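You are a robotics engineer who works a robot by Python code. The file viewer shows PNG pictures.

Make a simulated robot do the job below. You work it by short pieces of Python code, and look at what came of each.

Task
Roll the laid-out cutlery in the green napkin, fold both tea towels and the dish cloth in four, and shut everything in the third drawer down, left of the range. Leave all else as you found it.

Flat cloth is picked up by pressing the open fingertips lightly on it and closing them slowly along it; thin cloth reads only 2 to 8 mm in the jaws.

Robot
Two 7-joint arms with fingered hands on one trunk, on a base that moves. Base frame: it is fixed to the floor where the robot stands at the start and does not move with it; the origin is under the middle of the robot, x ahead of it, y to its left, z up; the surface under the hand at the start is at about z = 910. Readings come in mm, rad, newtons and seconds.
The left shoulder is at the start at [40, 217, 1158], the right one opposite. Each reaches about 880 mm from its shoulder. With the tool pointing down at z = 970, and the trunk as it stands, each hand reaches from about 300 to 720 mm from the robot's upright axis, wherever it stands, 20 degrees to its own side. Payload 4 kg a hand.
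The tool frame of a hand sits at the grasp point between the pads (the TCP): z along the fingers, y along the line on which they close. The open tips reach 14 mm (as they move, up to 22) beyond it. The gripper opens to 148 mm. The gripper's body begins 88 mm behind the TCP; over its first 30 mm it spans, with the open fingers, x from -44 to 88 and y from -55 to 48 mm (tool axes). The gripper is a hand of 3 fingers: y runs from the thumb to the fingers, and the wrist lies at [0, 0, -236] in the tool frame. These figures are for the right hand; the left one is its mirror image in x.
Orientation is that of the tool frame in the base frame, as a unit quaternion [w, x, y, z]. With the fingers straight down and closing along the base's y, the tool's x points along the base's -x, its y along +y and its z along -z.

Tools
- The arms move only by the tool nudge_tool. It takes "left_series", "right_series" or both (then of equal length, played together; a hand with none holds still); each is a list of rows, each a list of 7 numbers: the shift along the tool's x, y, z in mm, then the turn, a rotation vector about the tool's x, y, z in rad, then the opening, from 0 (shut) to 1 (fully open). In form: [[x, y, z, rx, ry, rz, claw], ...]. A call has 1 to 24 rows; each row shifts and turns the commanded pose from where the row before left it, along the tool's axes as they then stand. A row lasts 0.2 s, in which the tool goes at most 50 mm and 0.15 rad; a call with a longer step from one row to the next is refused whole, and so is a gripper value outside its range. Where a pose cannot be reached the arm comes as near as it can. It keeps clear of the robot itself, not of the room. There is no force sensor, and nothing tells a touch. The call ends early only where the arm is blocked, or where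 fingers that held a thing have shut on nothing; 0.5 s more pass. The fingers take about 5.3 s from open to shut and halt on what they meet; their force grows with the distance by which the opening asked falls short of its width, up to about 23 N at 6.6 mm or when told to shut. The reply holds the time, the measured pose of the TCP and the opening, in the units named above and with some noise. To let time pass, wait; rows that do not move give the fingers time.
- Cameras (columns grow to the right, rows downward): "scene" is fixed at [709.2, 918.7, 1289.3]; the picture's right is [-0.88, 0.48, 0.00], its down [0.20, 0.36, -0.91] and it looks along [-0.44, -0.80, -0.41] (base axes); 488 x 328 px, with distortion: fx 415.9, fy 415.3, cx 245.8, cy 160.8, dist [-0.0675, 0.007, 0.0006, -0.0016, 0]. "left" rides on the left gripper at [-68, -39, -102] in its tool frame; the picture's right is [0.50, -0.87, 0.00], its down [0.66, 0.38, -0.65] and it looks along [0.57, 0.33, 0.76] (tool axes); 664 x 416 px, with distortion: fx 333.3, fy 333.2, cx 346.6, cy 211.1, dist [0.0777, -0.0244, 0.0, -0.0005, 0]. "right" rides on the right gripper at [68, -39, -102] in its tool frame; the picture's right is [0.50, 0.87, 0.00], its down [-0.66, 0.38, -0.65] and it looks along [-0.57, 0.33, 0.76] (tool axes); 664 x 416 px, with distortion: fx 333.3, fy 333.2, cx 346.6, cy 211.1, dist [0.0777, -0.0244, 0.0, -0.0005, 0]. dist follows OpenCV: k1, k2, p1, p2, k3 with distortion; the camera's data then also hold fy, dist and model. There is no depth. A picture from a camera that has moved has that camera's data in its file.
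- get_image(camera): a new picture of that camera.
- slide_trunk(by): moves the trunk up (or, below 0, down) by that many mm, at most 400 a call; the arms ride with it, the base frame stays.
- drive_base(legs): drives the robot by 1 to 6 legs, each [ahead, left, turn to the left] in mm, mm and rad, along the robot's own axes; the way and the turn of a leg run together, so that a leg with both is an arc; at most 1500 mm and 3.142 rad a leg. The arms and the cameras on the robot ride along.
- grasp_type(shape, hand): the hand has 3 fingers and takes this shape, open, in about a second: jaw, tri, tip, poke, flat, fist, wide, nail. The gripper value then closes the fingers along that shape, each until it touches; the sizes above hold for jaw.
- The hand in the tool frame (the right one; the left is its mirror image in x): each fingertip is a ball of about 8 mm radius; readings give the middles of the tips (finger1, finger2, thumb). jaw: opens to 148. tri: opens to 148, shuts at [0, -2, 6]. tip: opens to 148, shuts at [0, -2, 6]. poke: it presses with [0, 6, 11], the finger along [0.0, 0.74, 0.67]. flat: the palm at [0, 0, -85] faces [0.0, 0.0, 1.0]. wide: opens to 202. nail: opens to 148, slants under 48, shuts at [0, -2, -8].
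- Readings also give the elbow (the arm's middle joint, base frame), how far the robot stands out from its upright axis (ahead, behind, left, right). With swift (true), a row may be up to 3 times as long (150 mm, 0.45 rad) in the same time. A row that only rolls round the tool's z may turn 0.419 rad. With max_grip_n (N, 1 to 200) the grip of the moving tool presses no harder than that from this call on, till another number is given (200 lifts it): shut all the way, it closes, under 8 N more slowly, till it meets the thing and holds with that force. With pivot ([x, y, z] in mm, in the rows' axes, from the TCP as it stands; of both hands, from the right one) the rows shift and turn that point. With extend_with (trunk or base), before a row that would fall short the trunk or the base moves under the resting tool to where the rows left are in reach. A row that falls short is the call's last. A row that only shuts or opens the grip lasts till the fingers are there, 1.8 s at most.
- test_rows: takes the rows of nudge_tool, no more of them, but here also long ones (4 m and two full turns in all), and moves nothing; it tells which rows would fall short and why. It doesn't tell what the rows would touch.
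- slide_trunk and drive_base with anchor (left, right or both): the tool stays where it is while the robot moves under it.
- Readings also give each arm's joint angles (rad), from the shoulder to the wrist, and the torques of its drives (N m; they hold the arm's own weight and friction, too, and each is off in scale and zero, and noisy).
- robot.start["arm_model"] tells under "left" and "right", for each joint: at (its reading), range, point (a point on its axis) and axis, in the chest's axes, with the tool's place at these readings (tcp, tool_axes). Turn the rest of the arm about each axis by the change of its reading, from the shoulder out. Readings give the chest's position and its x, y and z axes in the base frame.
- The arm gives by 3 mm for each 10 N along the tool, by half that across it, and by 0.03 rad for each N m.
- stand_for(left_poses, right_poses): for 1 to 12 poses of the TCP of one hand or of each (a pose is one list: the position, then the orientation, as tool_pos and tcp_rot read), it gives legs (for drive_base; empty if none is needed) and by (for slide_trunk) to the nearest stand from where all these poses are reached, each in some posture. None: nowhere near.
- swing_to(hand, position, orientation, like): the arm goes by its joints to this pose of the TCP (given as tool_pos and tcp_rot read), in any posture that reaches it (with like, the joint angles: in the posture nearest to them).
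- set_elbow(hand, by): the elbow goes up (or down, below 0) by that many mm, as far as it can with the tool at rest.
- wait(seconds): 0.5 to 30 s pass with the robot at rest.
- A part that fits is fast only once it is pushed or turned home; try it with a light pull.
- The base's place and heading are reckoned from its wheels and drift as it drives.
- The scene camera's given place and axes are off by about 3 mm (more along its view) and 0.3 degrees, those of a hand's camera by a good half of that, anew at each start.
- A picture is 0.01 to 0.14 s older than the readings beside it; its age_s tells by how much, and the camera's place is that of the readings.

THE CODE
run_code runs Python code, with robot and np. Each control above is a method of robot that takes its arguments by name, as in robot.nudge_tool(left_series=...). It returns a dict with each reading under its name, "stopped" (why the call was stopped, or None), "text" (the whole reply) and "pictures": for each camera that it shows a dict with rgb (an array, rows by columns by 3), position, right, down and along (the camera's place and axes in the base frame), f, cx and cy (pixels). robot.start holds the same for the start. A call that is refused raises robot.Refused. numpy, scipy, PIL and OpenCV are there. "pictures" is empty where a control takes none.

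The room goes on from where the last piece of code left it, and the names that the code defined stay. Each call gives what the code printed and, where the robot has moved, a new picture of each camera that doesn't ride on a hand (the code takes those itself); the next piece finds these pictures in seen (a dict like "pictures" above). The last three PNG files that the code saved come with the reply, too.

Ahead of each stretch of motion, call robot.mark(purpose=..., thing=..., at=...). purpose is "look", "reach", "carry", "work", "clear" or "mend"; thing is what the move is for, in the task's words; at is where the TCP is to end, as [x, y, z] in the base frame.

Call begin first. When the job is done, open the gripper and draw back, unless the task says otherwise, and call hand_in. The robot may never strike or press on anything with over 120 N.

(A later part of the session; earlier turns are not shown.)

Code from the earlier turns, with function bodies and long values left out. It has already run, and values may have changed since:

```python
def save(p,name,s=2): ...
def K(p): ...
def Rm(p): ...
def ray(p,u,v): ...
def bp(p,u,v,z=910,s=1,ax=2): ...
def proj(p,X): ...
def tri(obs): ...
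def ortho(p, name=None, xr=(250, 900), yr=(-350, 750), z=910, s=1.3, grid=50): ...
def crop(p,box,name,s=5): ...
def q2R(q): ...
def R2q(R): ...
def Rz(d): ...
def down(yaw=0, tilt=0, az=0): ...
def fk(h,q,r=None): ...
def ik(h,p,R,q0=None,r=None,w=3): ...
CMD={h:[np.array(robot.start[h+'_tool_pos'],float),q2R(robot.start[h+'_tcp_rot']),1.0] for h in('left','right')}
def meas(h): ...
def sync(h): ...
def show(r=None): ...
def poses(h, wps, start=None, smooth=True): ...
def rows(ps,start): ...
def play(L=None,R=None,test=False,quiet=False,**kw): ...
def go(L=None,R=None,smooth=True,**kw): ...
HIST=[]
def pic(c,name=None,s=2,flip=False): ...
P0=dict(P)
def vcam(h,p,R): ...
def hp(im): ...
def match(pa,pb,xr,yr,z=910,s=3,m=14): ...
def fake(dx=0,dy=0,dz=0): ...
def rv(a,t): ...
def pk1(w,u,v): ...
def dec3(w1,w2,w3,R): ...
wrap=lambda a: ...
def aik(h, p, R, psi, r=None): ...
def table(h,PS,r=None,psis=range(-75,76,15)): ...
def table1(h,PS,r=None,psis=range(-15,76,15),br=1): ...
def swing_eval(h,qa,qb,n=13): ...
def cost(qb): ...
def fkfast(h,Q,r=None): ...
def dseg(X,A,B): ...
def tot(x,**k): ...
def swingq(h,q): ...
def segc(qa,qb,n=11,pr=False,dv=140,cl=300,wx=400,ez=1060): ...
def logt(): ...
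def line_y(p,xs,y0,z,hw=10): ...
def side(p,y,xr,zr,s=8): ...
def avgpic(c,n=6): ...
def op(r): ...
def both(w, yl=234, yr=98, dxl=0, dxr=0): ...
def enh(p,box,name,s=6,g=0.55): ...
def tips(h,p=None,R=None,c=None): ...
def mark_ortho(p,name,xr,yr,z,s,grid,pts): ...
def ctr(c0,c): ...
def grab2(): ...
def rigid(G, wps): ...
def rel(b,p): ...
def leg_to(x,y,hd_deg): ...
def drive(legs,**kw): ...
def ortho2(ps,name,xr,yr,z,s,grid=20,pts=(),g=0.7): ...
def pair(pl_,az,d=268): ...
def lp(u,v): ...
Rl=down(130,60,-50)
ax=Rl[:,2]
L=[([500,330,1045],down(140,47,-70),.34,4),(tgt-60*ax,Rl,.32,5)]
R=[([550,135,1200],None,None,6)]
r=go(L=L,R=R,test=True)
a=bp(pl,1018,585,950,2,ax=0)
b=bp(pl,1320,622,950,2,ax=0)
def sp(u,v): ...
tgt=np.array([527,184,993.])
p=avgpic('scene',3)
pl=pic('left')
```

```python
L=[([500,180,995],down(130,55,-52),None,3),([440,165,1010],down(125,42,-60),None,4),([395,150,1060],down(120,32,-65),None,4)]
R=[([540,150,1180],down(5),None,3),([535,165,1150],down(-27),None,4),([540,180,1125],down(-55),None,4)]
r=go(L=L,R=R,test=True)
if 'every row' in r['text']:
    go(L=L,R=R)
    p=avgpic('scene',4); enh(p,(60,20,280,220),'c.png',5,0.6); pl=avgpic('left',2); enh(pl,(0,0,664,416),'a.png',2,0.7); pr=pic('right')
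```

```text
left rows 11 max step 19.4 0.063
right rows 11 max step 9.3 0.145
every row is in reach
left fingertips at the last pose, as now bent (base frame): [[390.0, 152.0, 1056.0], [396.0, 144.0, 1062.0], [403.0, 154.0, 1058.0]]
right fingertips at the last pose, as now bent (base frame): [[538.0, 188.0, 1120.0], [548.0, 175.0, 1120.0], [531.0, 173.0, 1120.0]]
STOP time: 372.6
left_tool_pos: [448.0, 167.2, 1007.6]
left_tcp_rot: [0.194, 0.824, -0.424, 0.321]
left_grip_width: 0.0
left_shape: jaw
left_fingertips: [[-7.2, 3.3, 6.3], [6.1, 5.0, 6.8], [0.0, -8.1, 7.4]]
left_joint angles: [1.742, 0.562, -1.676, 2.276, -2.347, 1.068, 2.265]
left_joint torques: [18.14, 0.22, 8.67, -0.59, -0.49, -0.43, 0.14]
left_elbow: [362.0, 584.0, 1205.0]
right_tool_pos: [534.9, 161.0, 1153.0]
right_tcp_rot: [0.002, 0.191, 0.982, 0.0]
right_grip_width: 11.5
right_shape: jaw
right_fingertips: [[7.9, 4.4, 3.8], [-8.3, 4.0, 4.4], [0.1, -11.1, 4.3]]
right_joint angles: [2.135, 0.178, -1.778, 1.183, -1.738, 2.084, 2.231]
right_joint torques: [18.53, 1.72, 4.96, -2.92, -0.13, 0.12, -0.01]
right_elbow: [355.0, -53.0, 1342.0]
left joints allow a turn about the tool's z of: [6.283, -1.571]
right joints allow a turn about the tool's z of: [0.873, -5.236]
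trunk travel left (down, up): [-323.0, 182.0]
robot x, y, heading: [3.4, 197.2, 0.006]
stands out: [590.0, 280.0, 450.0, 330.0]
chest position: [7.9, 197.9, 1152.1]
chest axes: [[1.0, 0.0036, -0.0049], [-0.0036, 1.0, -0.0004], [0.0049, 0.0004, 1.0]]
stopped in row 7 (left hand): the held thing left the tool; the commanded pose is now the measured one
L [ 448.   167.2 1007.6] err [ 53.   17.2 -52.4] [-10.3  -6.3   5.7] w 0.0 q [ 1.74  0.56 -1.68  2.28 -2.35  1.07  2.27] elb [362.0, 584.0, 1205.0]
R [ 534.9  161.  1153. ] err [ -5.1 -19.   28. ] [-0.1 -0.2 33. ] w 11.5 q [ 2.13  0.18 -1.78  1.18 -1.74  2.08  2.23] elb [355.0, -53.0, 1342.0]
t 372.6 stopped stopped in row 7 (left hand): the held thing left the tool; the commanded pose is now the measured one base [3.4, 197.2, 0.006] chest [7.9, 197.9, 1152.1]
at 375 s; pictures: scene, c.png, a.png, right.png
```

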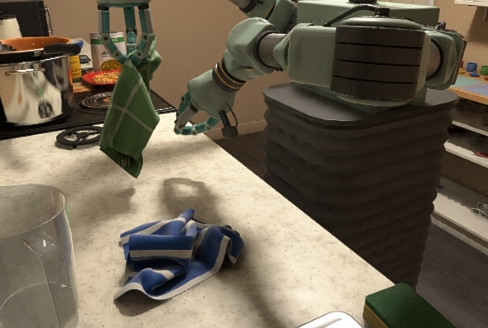

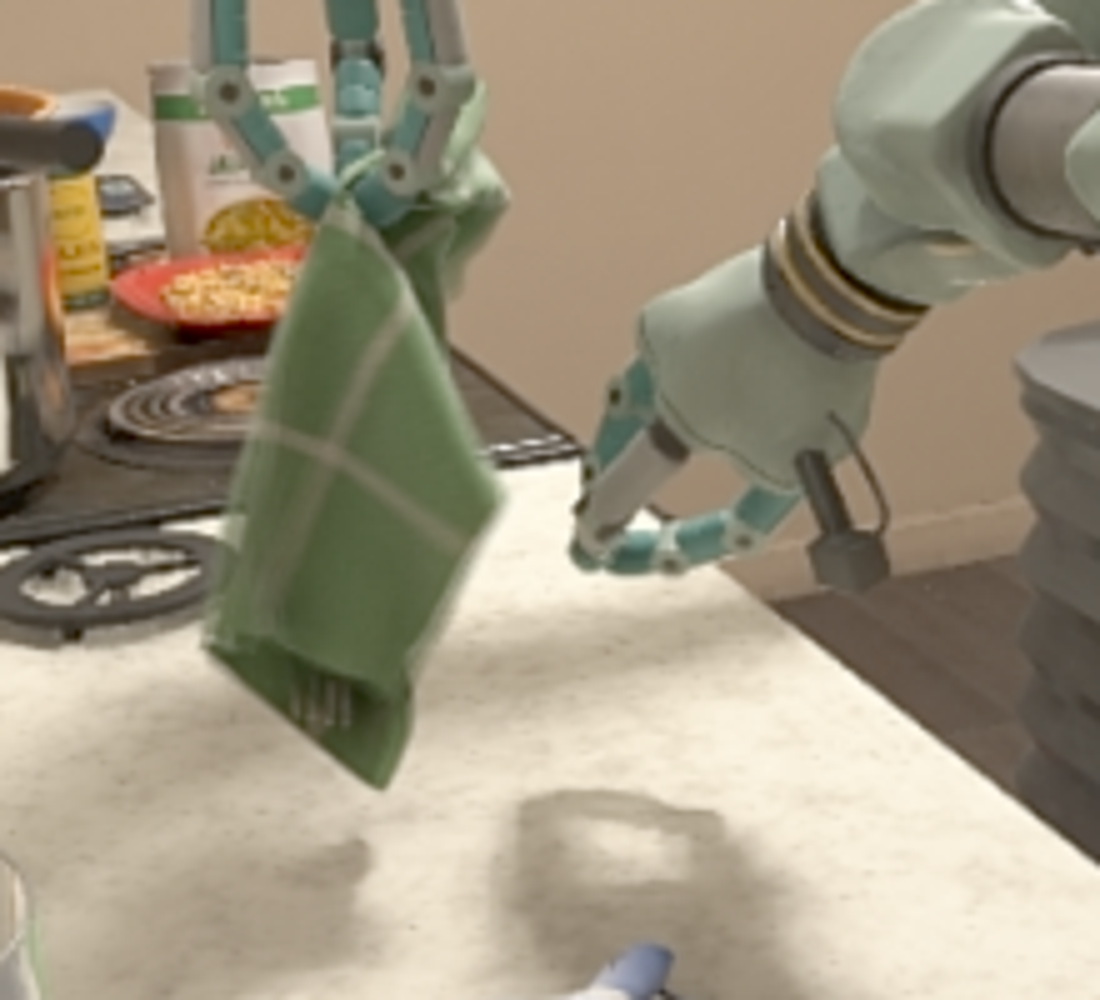

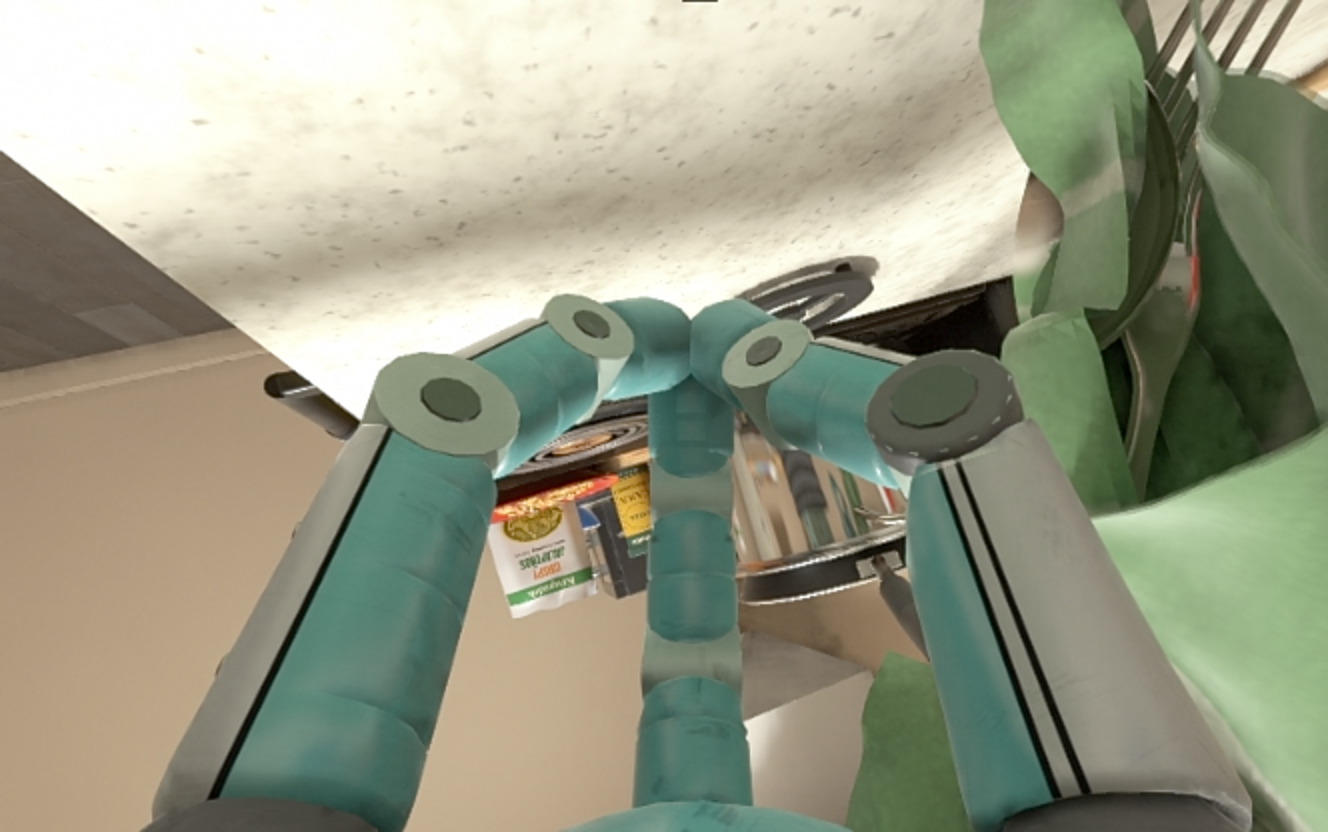

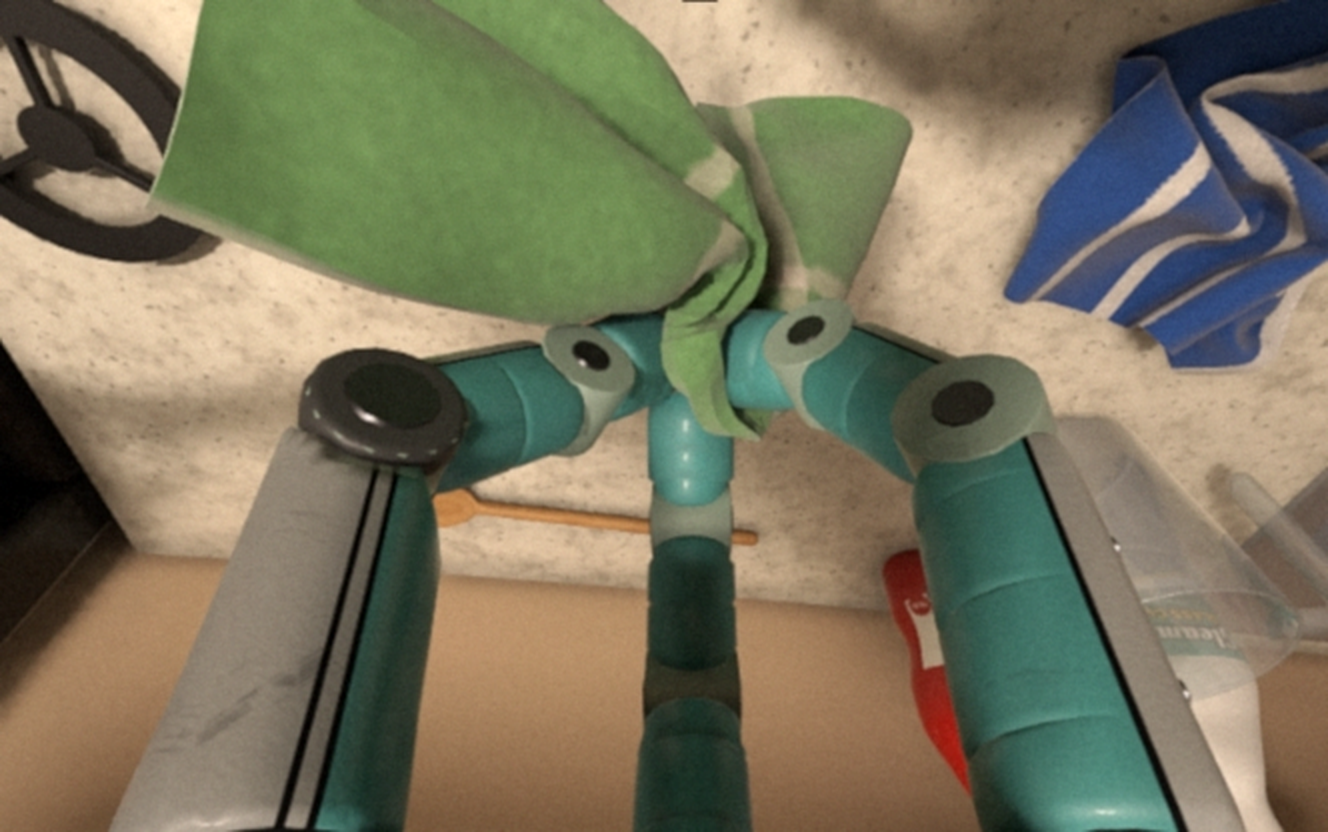

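```python
sync('left'); sync('right'); CMD['left'][2]=0
pl=avgpic('left',8); enh(pl,(470,0,664,280),'a.png',5,0.55)
p=avgpic('scene',8); enh(p,(90,50,175,190),'c.png',9,0.55)
```

```text
at 375 s; pictures: a.png, c.png
```

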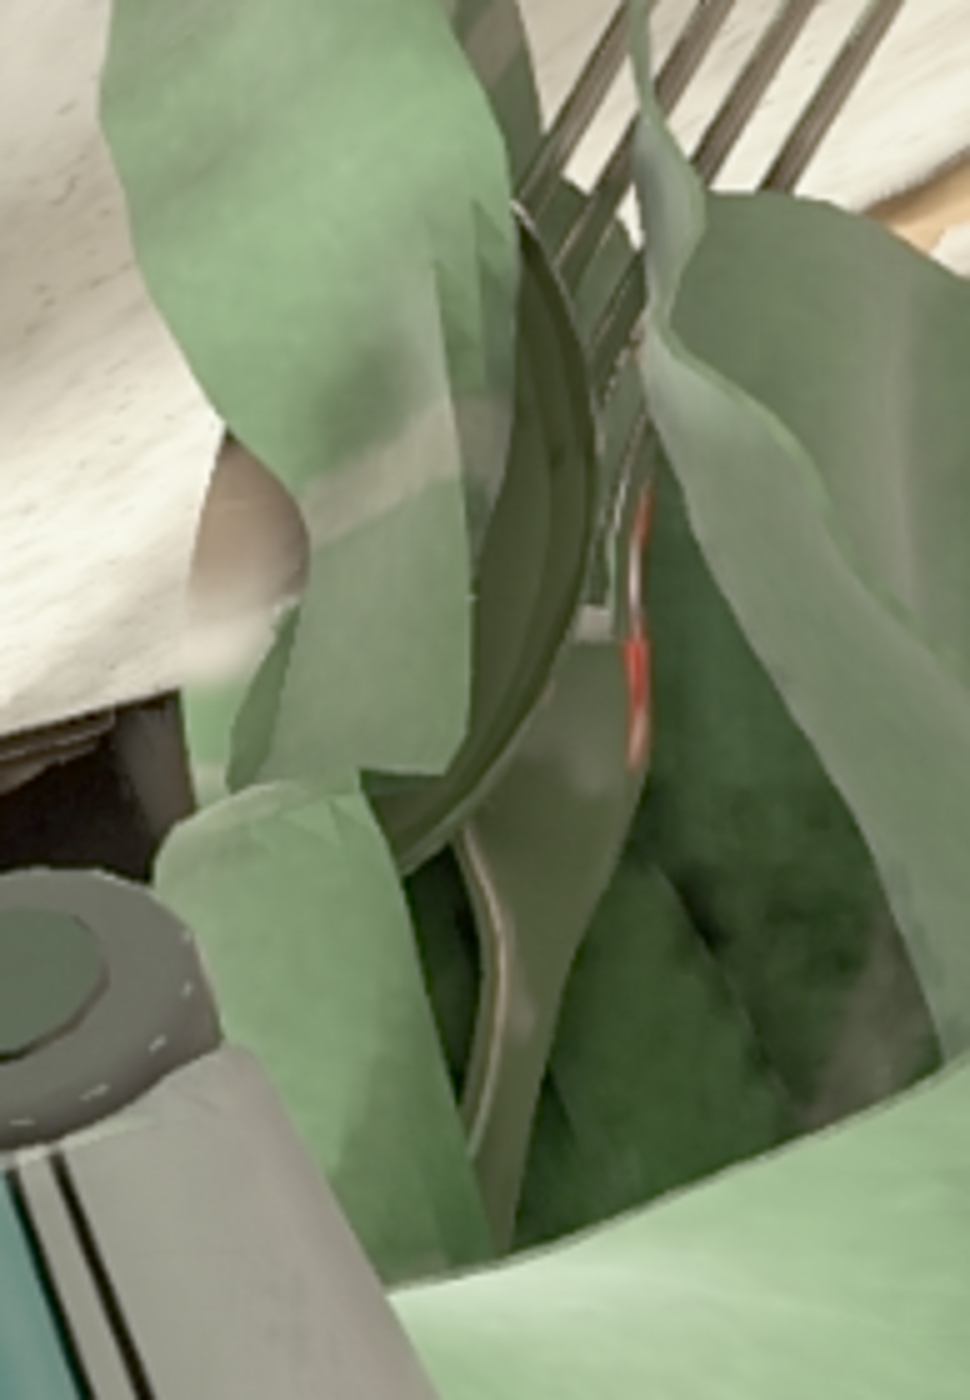

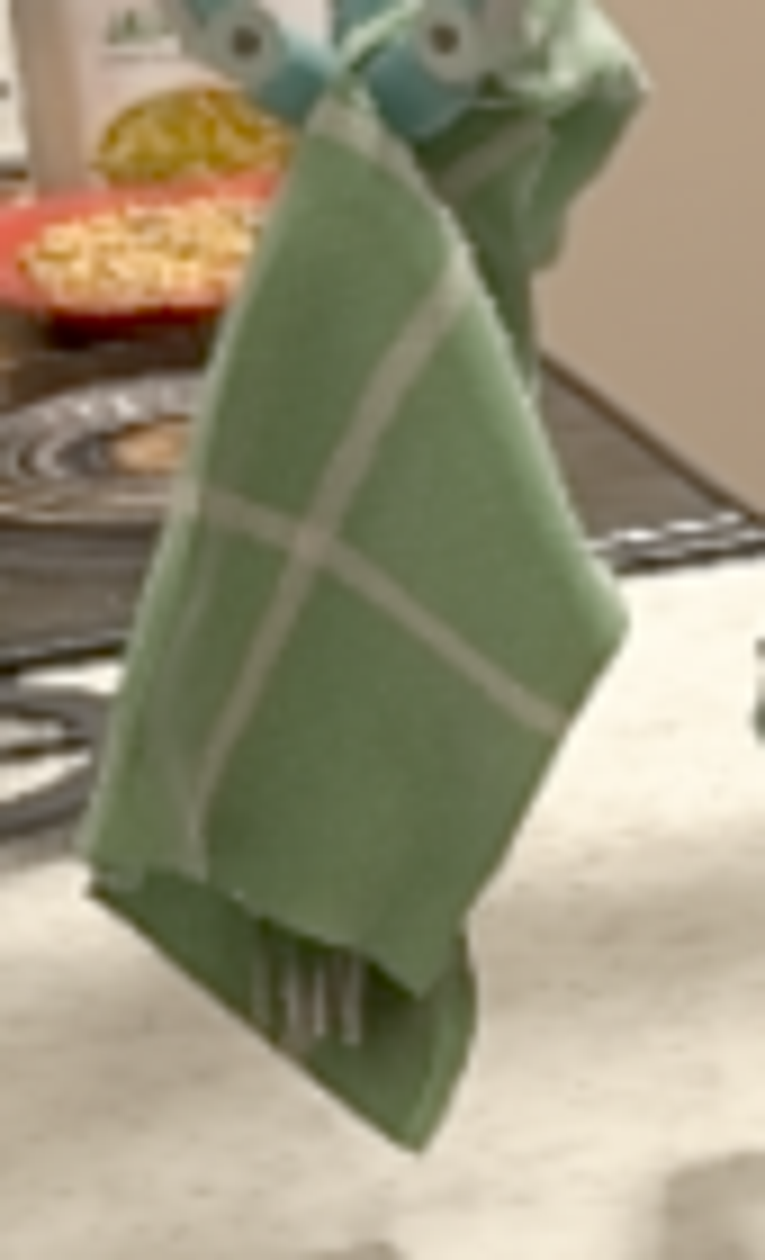

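```python
L=[([450,250,1040],down(135,55,-55),.2,5),([485,290,1085],down(120,68,-65),.4,7)]
R=[([540,150,1165],down(70),None,12),([545,150,1165],down(150),None,10)]
r=go(L=L,R=R,test=True)
if 'every row' in r['text']:
    go(L=L,R=R)
    p=avgpic('scene',6); enh(p,(70,20,230,200),'c.png',6,0.6); pl=avgpic('left',4); enh(pl,(0,0,664,416),'a.png',2,0.7)
```

```text
left rows 22 max step 21.7 0.049
right rows 22 max step 2.1 0.14
every row is in reach
left fingertips at the last pose, as now bent (base frame): [[482.0, 285.0, 1076.0], [486.0, 281.0, 1088.0], [494.0, 288.0, 1082.0]]
right fingertips at the last pose, as now bent (base frame): [[550.0, 143.0, 1161.0], [536.0, 151.0, 1161.0], [550.0, 159.0, 1161.0]]
L [ 485.3  290.3 1084.5] err [ 0.3  0.3 -0.5] [ 0.1 -0.  -0. ] w 59.3 q [ 1.68  1.08 -1.62  2.2  -1.58  0.45  1.49] elb [238.0, 723.0, 1172.9]
R [ 544.8  150.5 1164.8] err [-0.2  0.5 -0.2] [-0.2  0.1 -0. ] w 11.5 q [ 2.19  0.16 -1.9   1.11 -1.63  2.06 -0.86] elb [346.1, -47.0, 1358.0]
t 380.3 stopped None base [3.4, 197.2, 0.006] chest [7.5, 199.0, 1152.6]
at 381 s; pictures: scene, c.png, a.png
```

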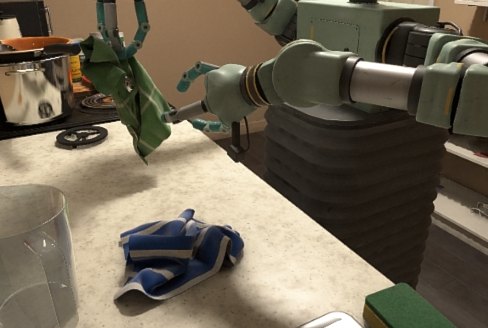

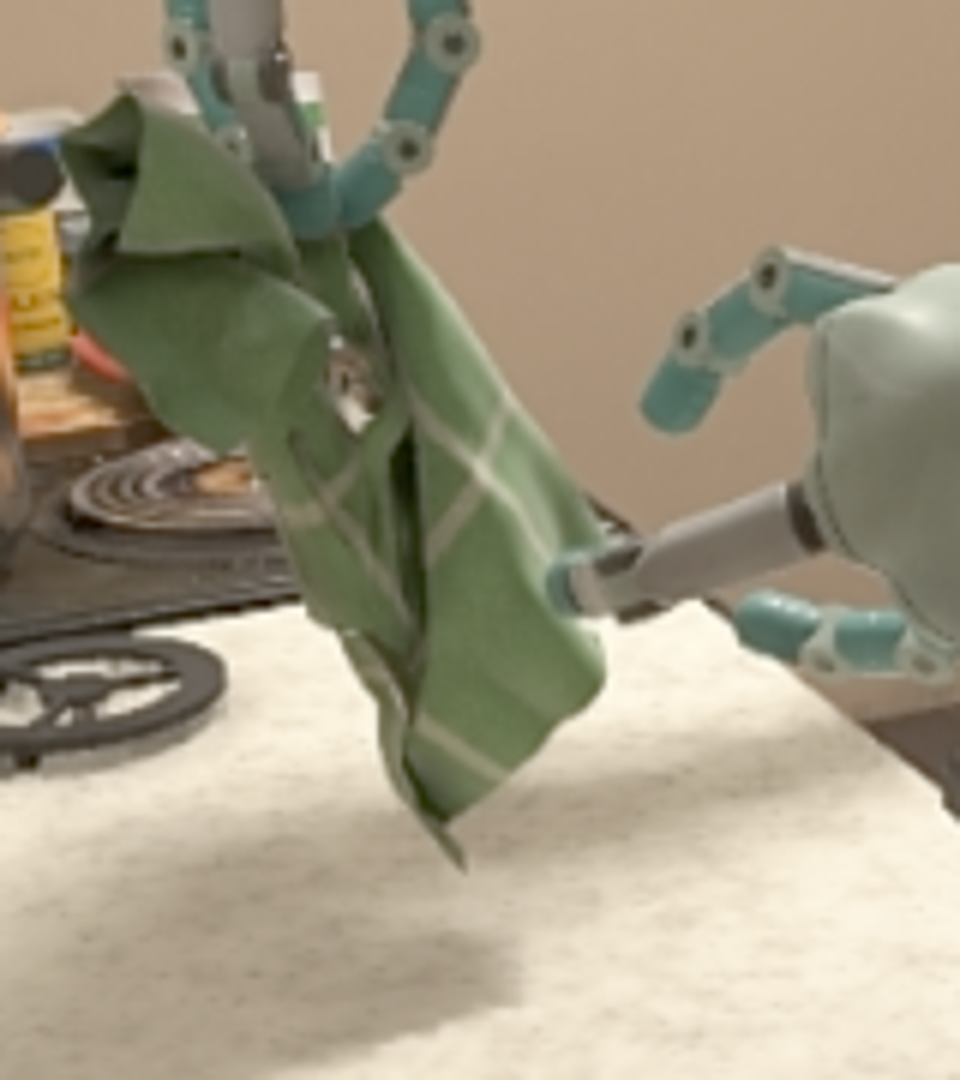

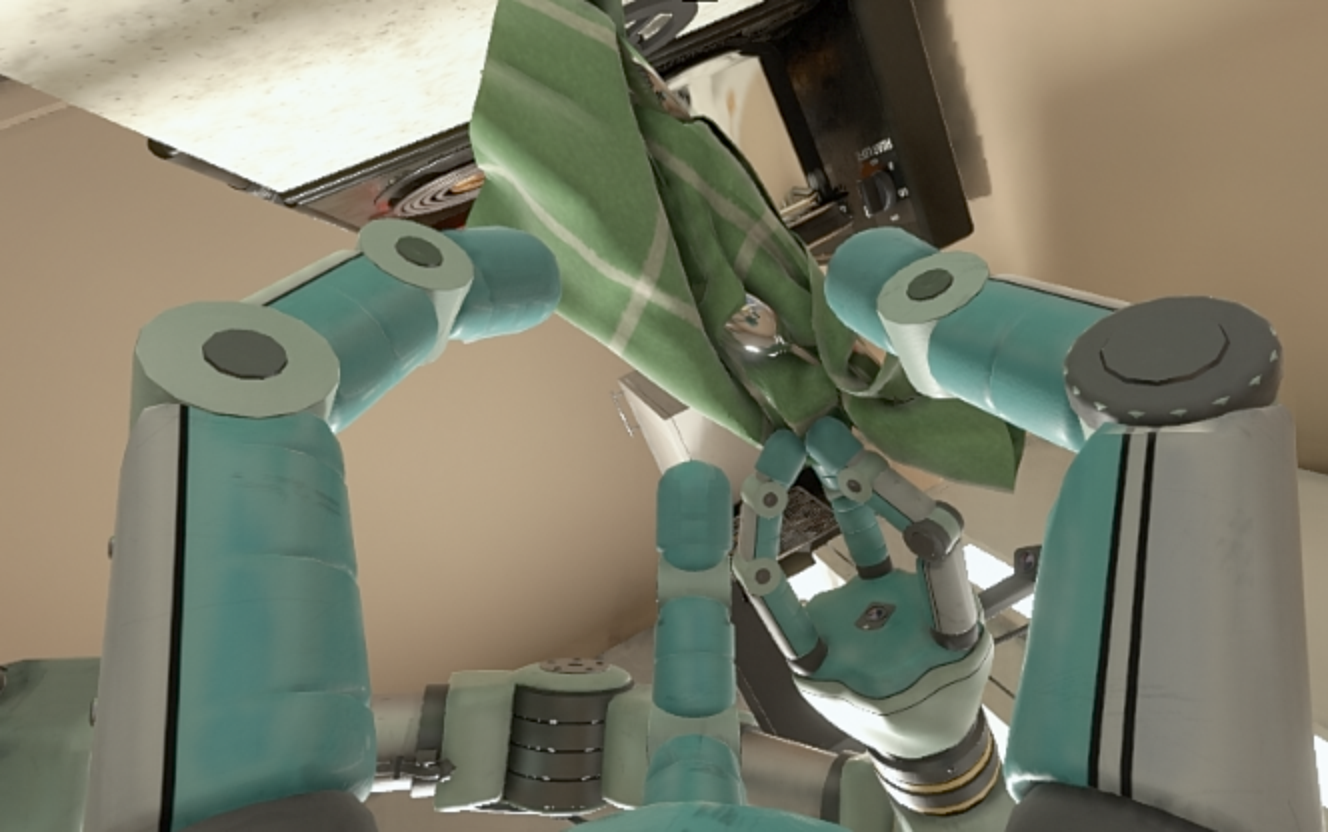

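```python
pl=avgpic('left',8); enh(pl,(335,110,475,230),'a.png',9,0.6)
p=avgpic('scene',10); enh(p,(100,50,150,110),'c.png',16,0.6)
print(tri([(pl,752,322,2),(p,70+355/6,20+385/6,1)]))
```

```text
(array([ 536.68,  164.48, 1102.94]), [2.5, 2.5])
at 381 s; pictures: a.png, c.png
```

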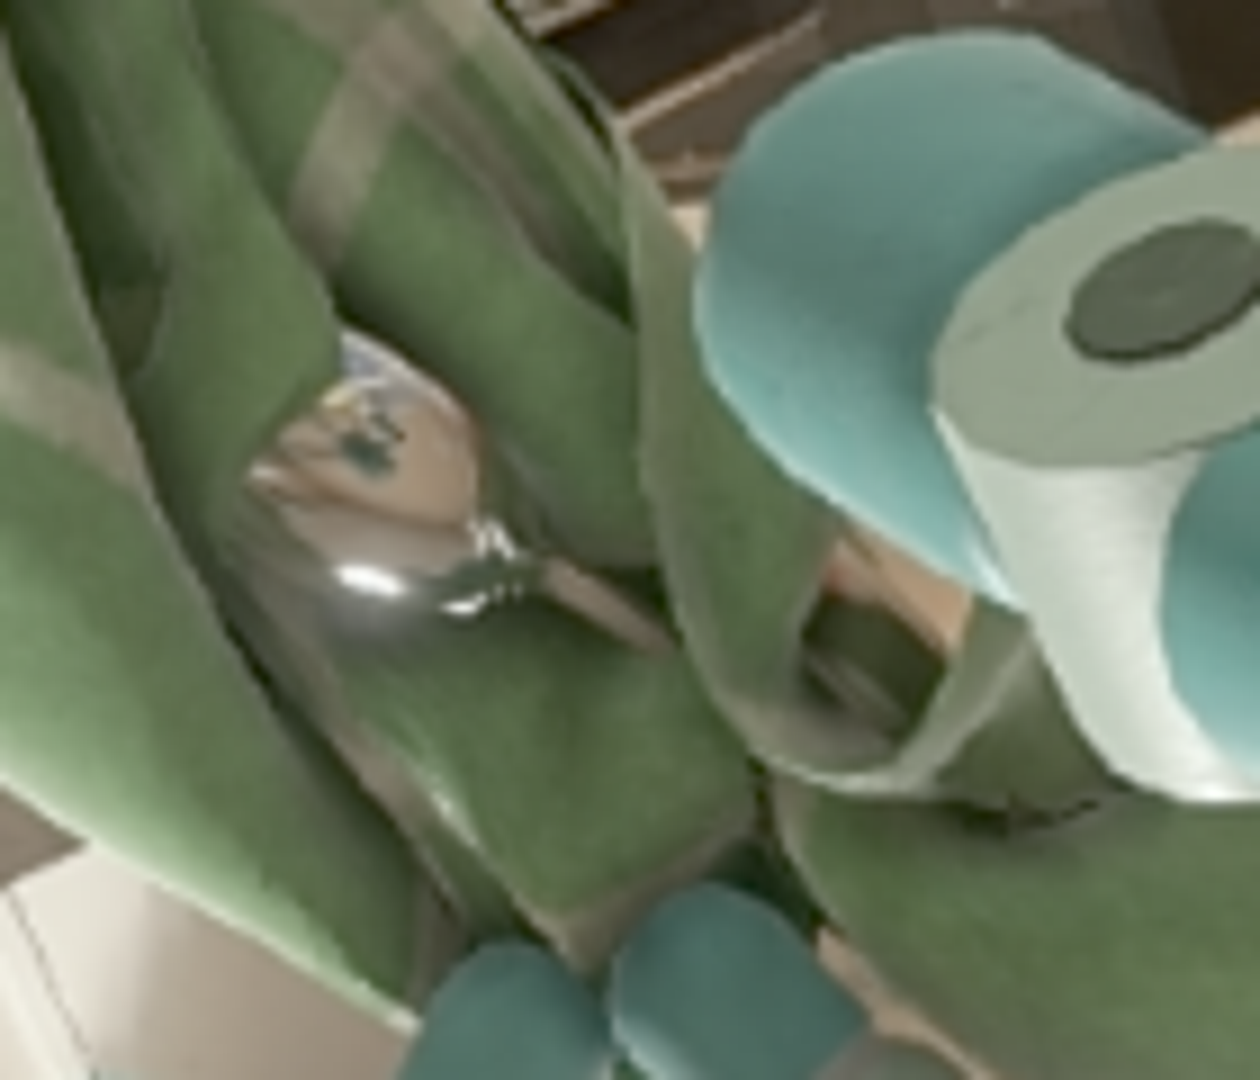

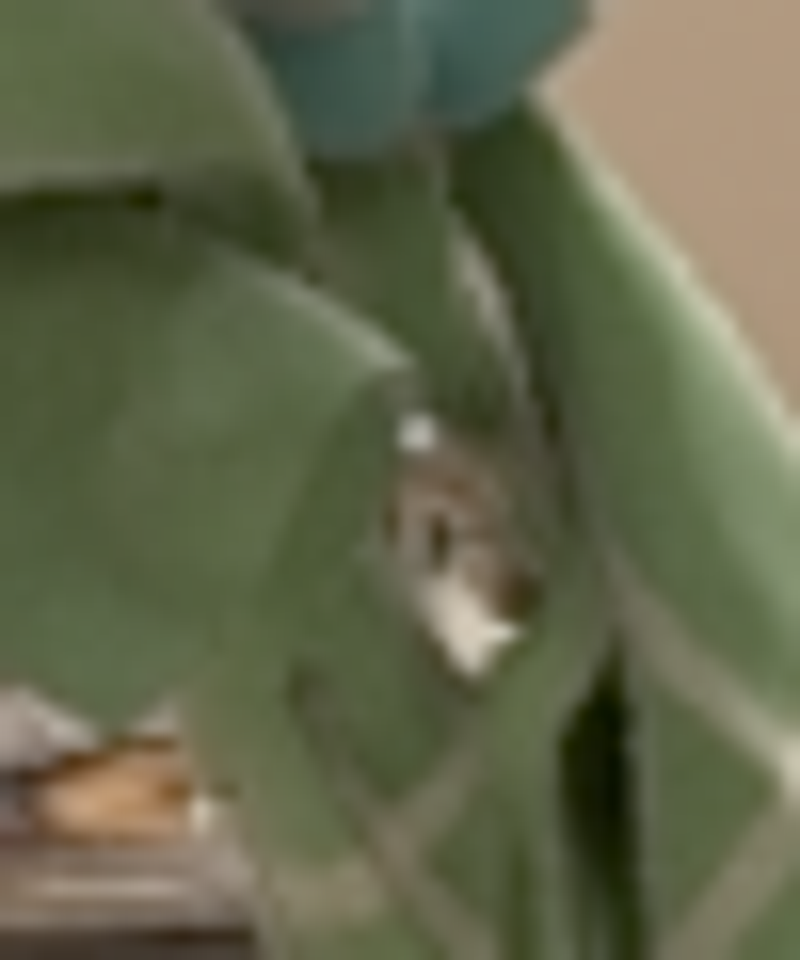

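```python
L=[([500,320,1045],down(115,62,-70),.36,8)]
R=[([540,150,1175],down(205),None,7),([535,150,1185],down(260),None,7)]
r=go(L=L,R=R,test=True)
if 'every row' in r['text']:
    go(L=L,R=R)
    p=avgpic('scene',6); enh(p,(70,20,230,200),'c.png',6,0.6); pl=avgpic('left',4); enh(pl,(0,0,664,416),'a.png',2,0.7)
```

```text
left rows 14 max step 6.5 0.017
right rows 14 max step 1.6 0.137
every row is in reach
left fingertips at the last pose, as now bent (base frame): [[478.0, 321.0, 1015.0], [493.0, 295.0, 1072.0], [536.0, 329.0, 1039.0]]
right fingertips at the last pose, as now bent (base frame): [[540.0, 157.0, 1181.0], [538.0, 142.0, 1181.0], [525.0, 152.0, 1181.0]]
L [ 500.   320.2 1044.9] err [ 0.   0.2 -0.1] [0.  0.  0.1] w 54.7 q [ 1.57  1.08 -1.56  2.04 -1.28  0.65  0.98] elb [238.0, 723.0, 1155.0]
R [ 535.5  150.7 1184.4] err [ 0.5  0.7 -0.6] [-0.2  0.   0. ] w 11.5 q [ 2.24  0.15 -1.92  1.1  -1.59  2.08 -2.8 ] elb [336.0, -46.0, 1372.0]
t 384.6 stopped None base [3.4, 197.2, 0.006] chest [7.5, 199.0, 1152.6]
at 386 s; pictures: scene, c.png, a.png
```

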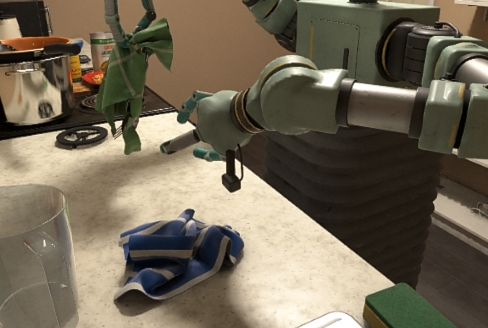

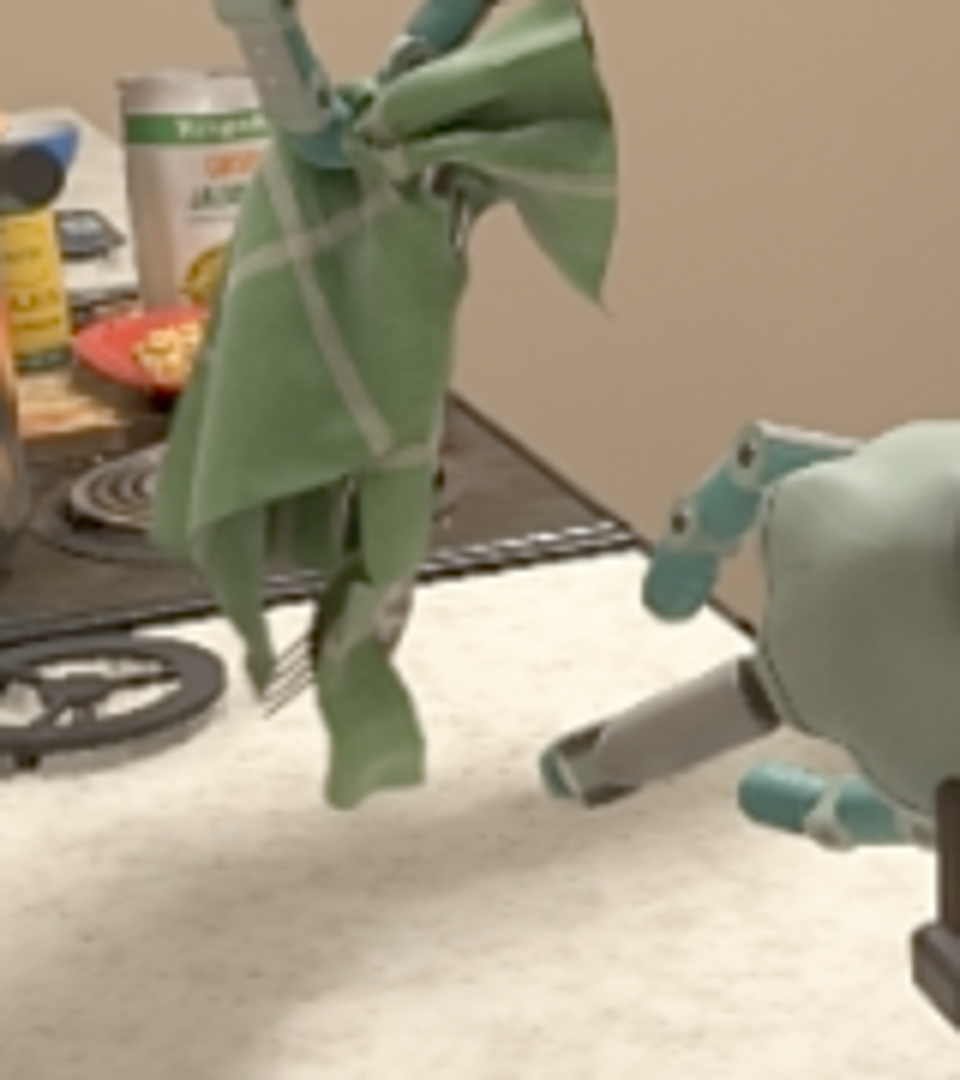

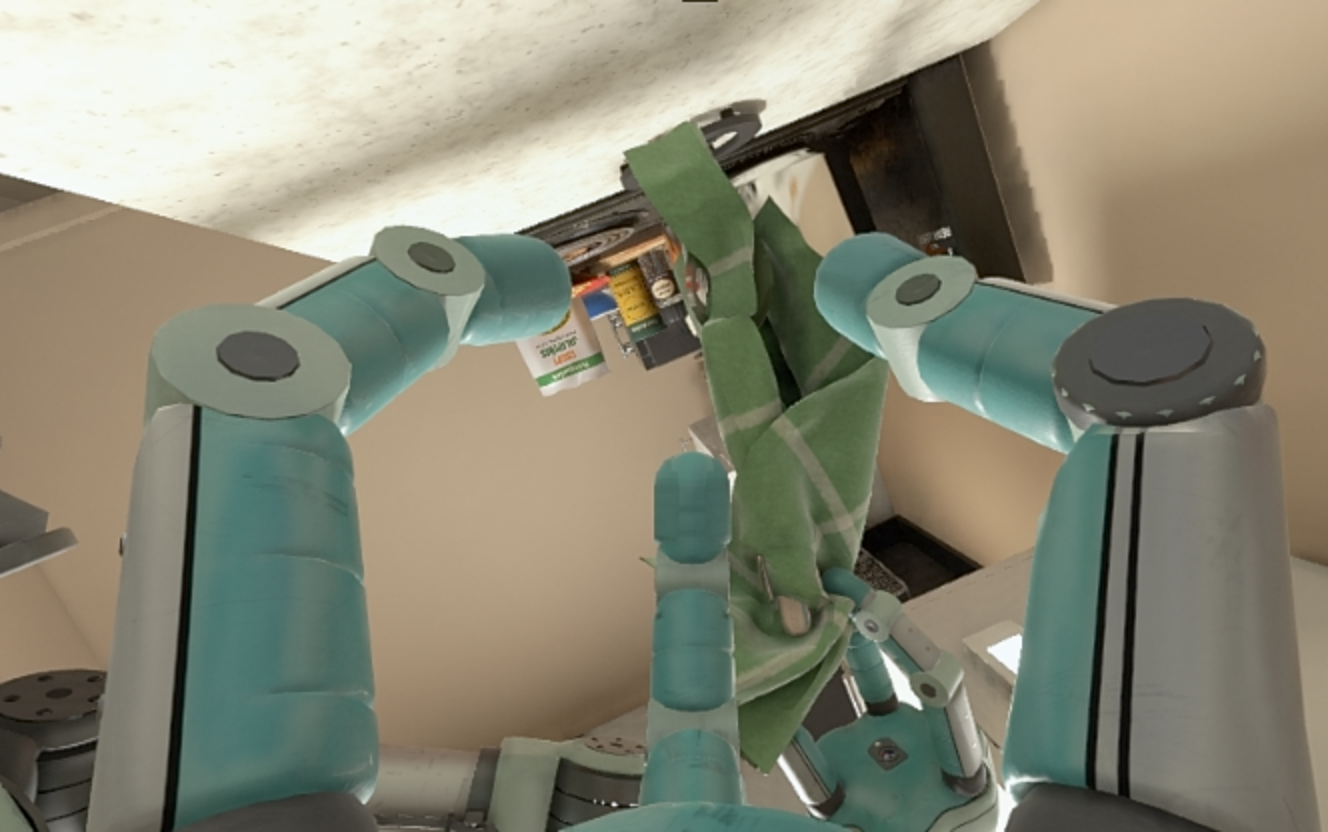

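```python
show()
p=avgpic('scene',4); pl=avgpic('left',4); pr=avgpic('right',4)
save(p,'s.png',2); save(pl,'l.png',2); save(pr,'r.png',2)
```

```text
L [ 500.   320.2 1044.9] err [ 0.   0.2 -0.1] [0.  0.  0.1] w 54.7 q [ 1.57  1.08 -1.56  2.04 -1.28  0.65  0.98] elb [238.0, 723.0, 1155.0]
R [ 535.5  150.7 1184.4] err [ 0.5  0.7 -0.6] [-0.2  0.   0. ] w 11.5 q [ 2.24  0.15 -1.92  1.1  -1.59  2.08 -2.8 ] elb [336.0, -46.0, 1372.0]
t 384.6 stopped None base [3.4, 197.2, 0.006] chest [7.5, 199.0, 1152.6]
at 386 s; pictures: s.png, l.png, r.png
```

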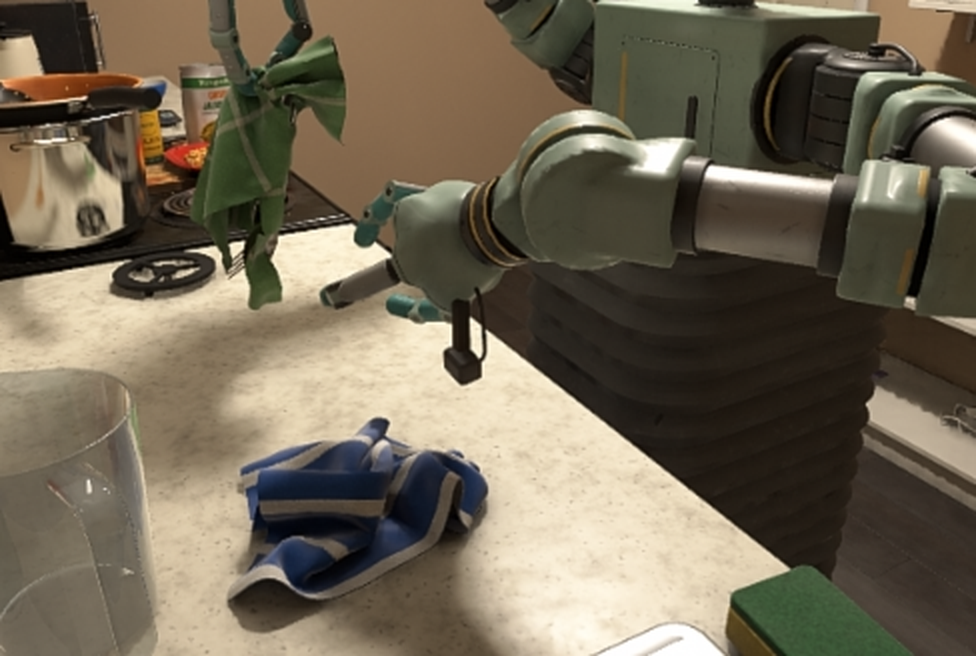

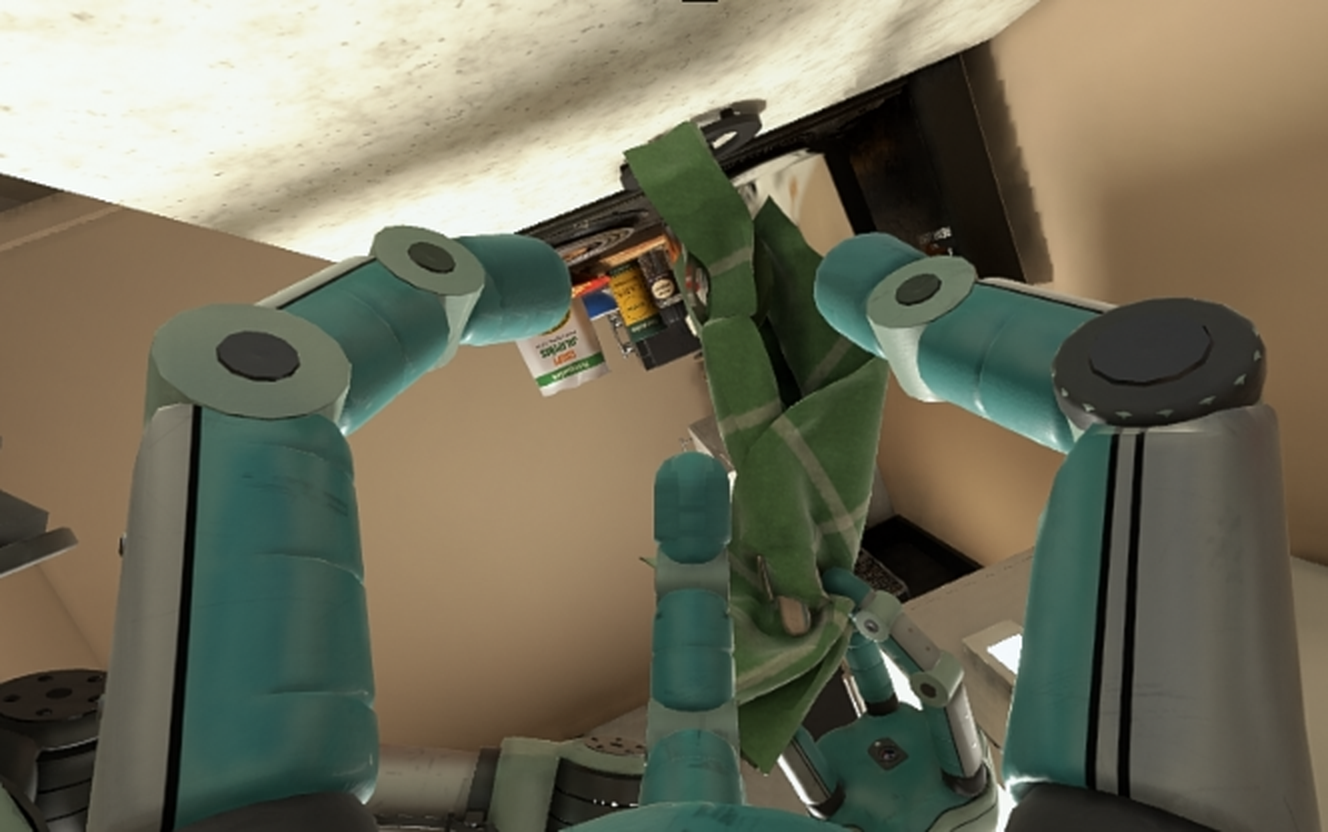

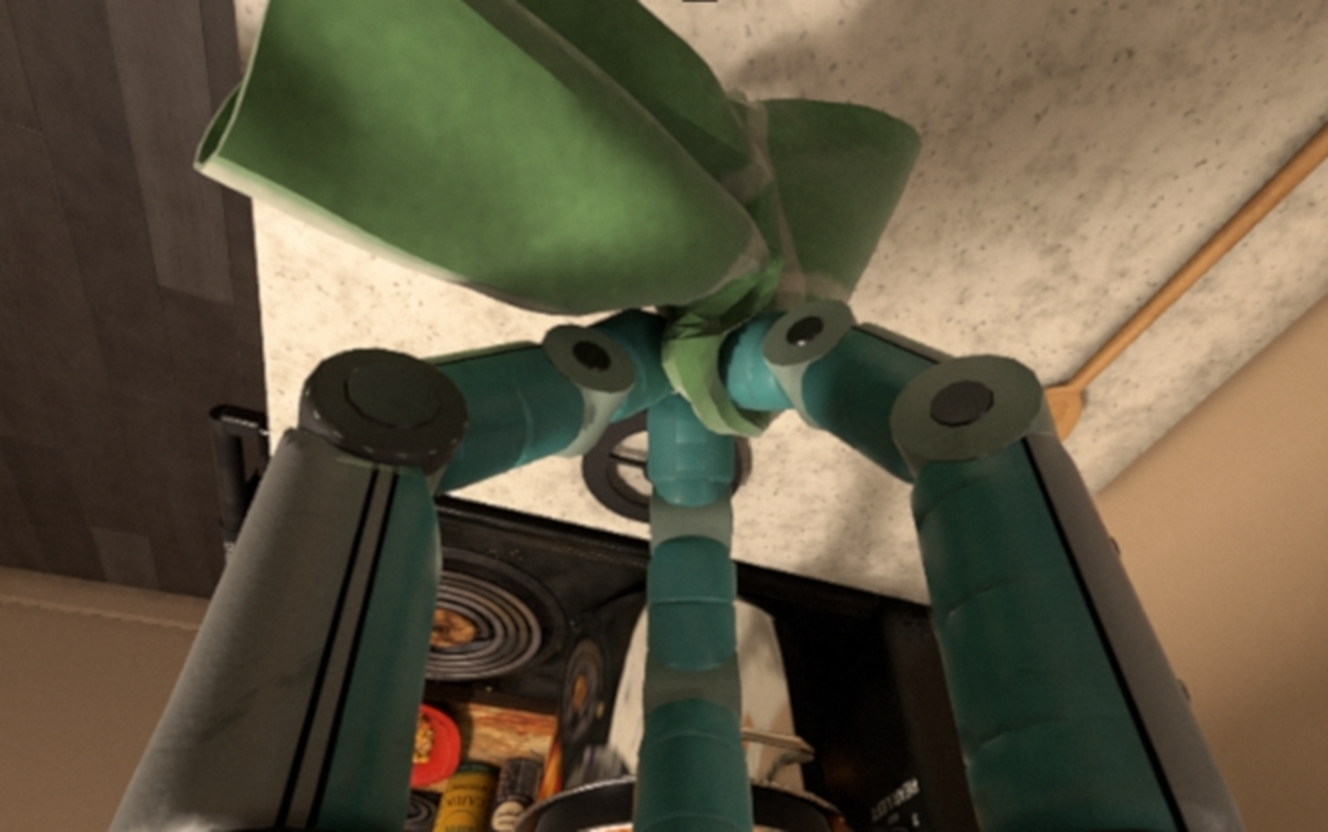

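```python
p=avgpic('scene',12); pl=avgpic('left',8)
enh(p,(80,0,190,165),'c.png',8,0.6)
q=dict(pl); q['rgb']=np.asarray(pl['rgb'])[::-1,::-1]
enh(q,(190,10,380,370),'d.png',4,0.6)
print(pl['position'],pl['along'],pl['right'],pl['down'])
```

```text
[ 488.6  448.  1030.8] [ 0.07 -0.98  0.17] [0.92 0.13 0.37] [-0.39  0.13  0.91]
at 386 s; pictures: c.png, d.png
```

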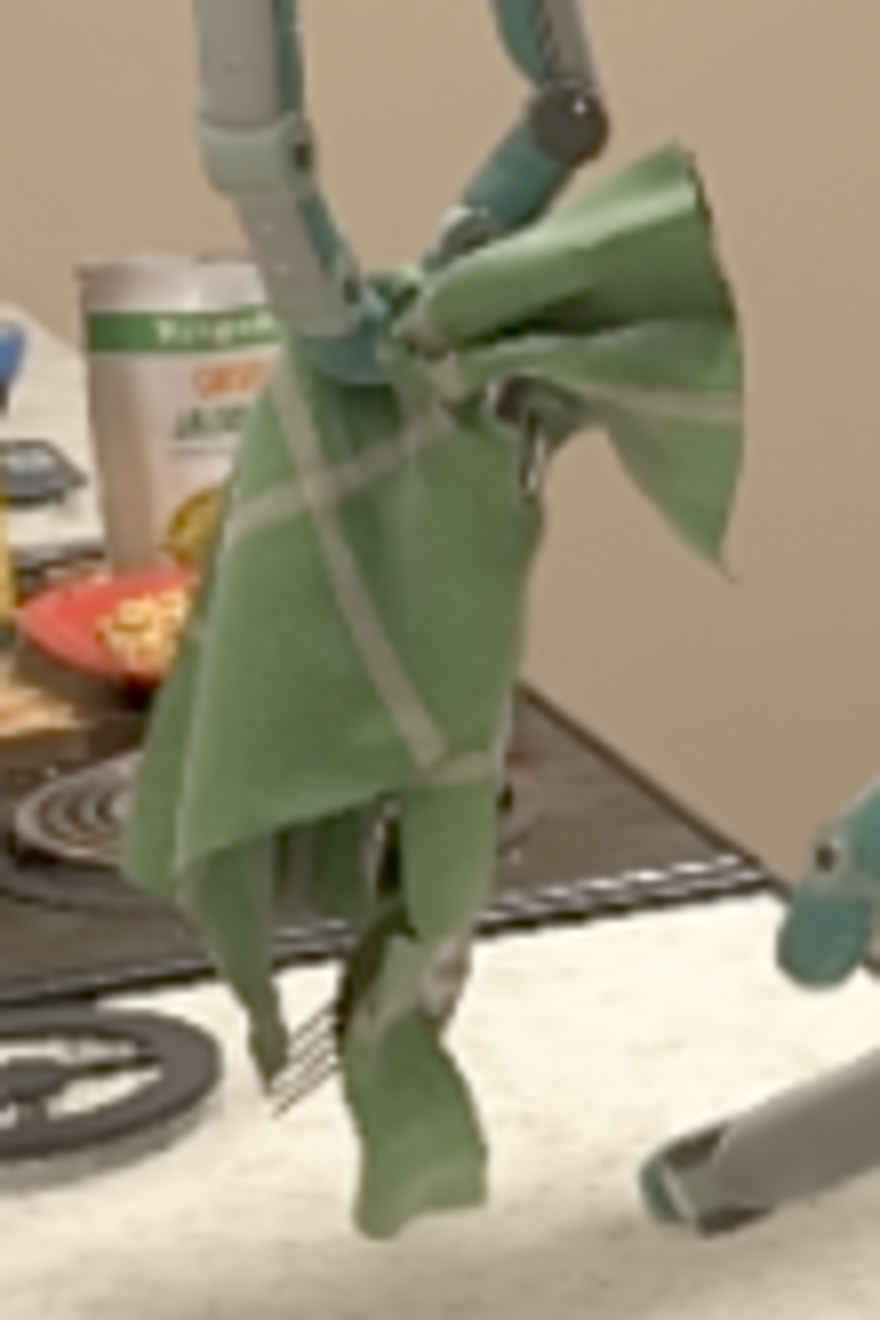

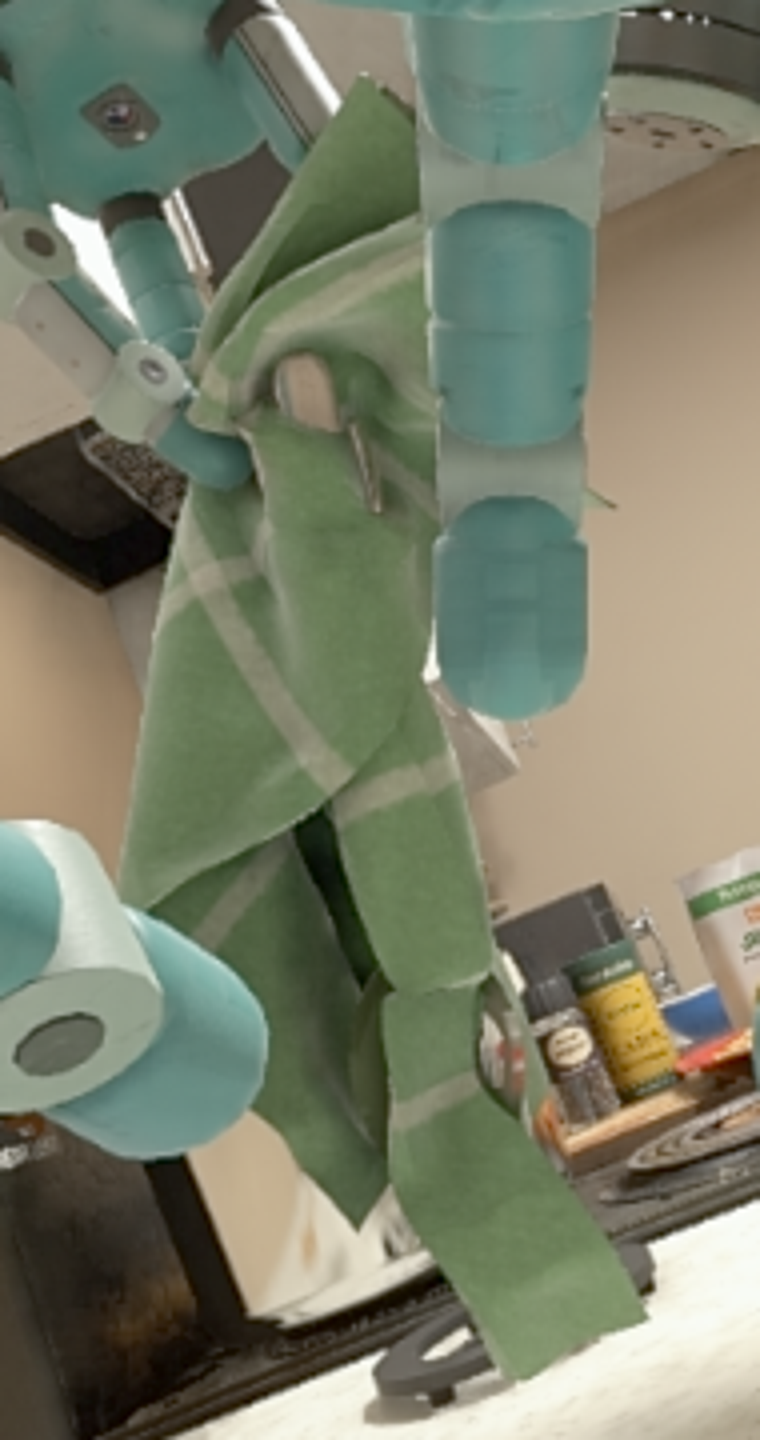

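```python
print(type(P0), P0.keys() if isinstance(P0,dict) else None, len(HIST))
q=P0['scene'] if 'scene' in P0 else P0
save(q,'s0.png',3)
ortho(q,'o0.png',xr=(300,800),yr=(-150,400),z=912,s=2)
```

```text
<class 'dict'> dict_keys(['scene', 'left', 'right']) 213
at 386 s; pictures: s0.png, o0.png
```

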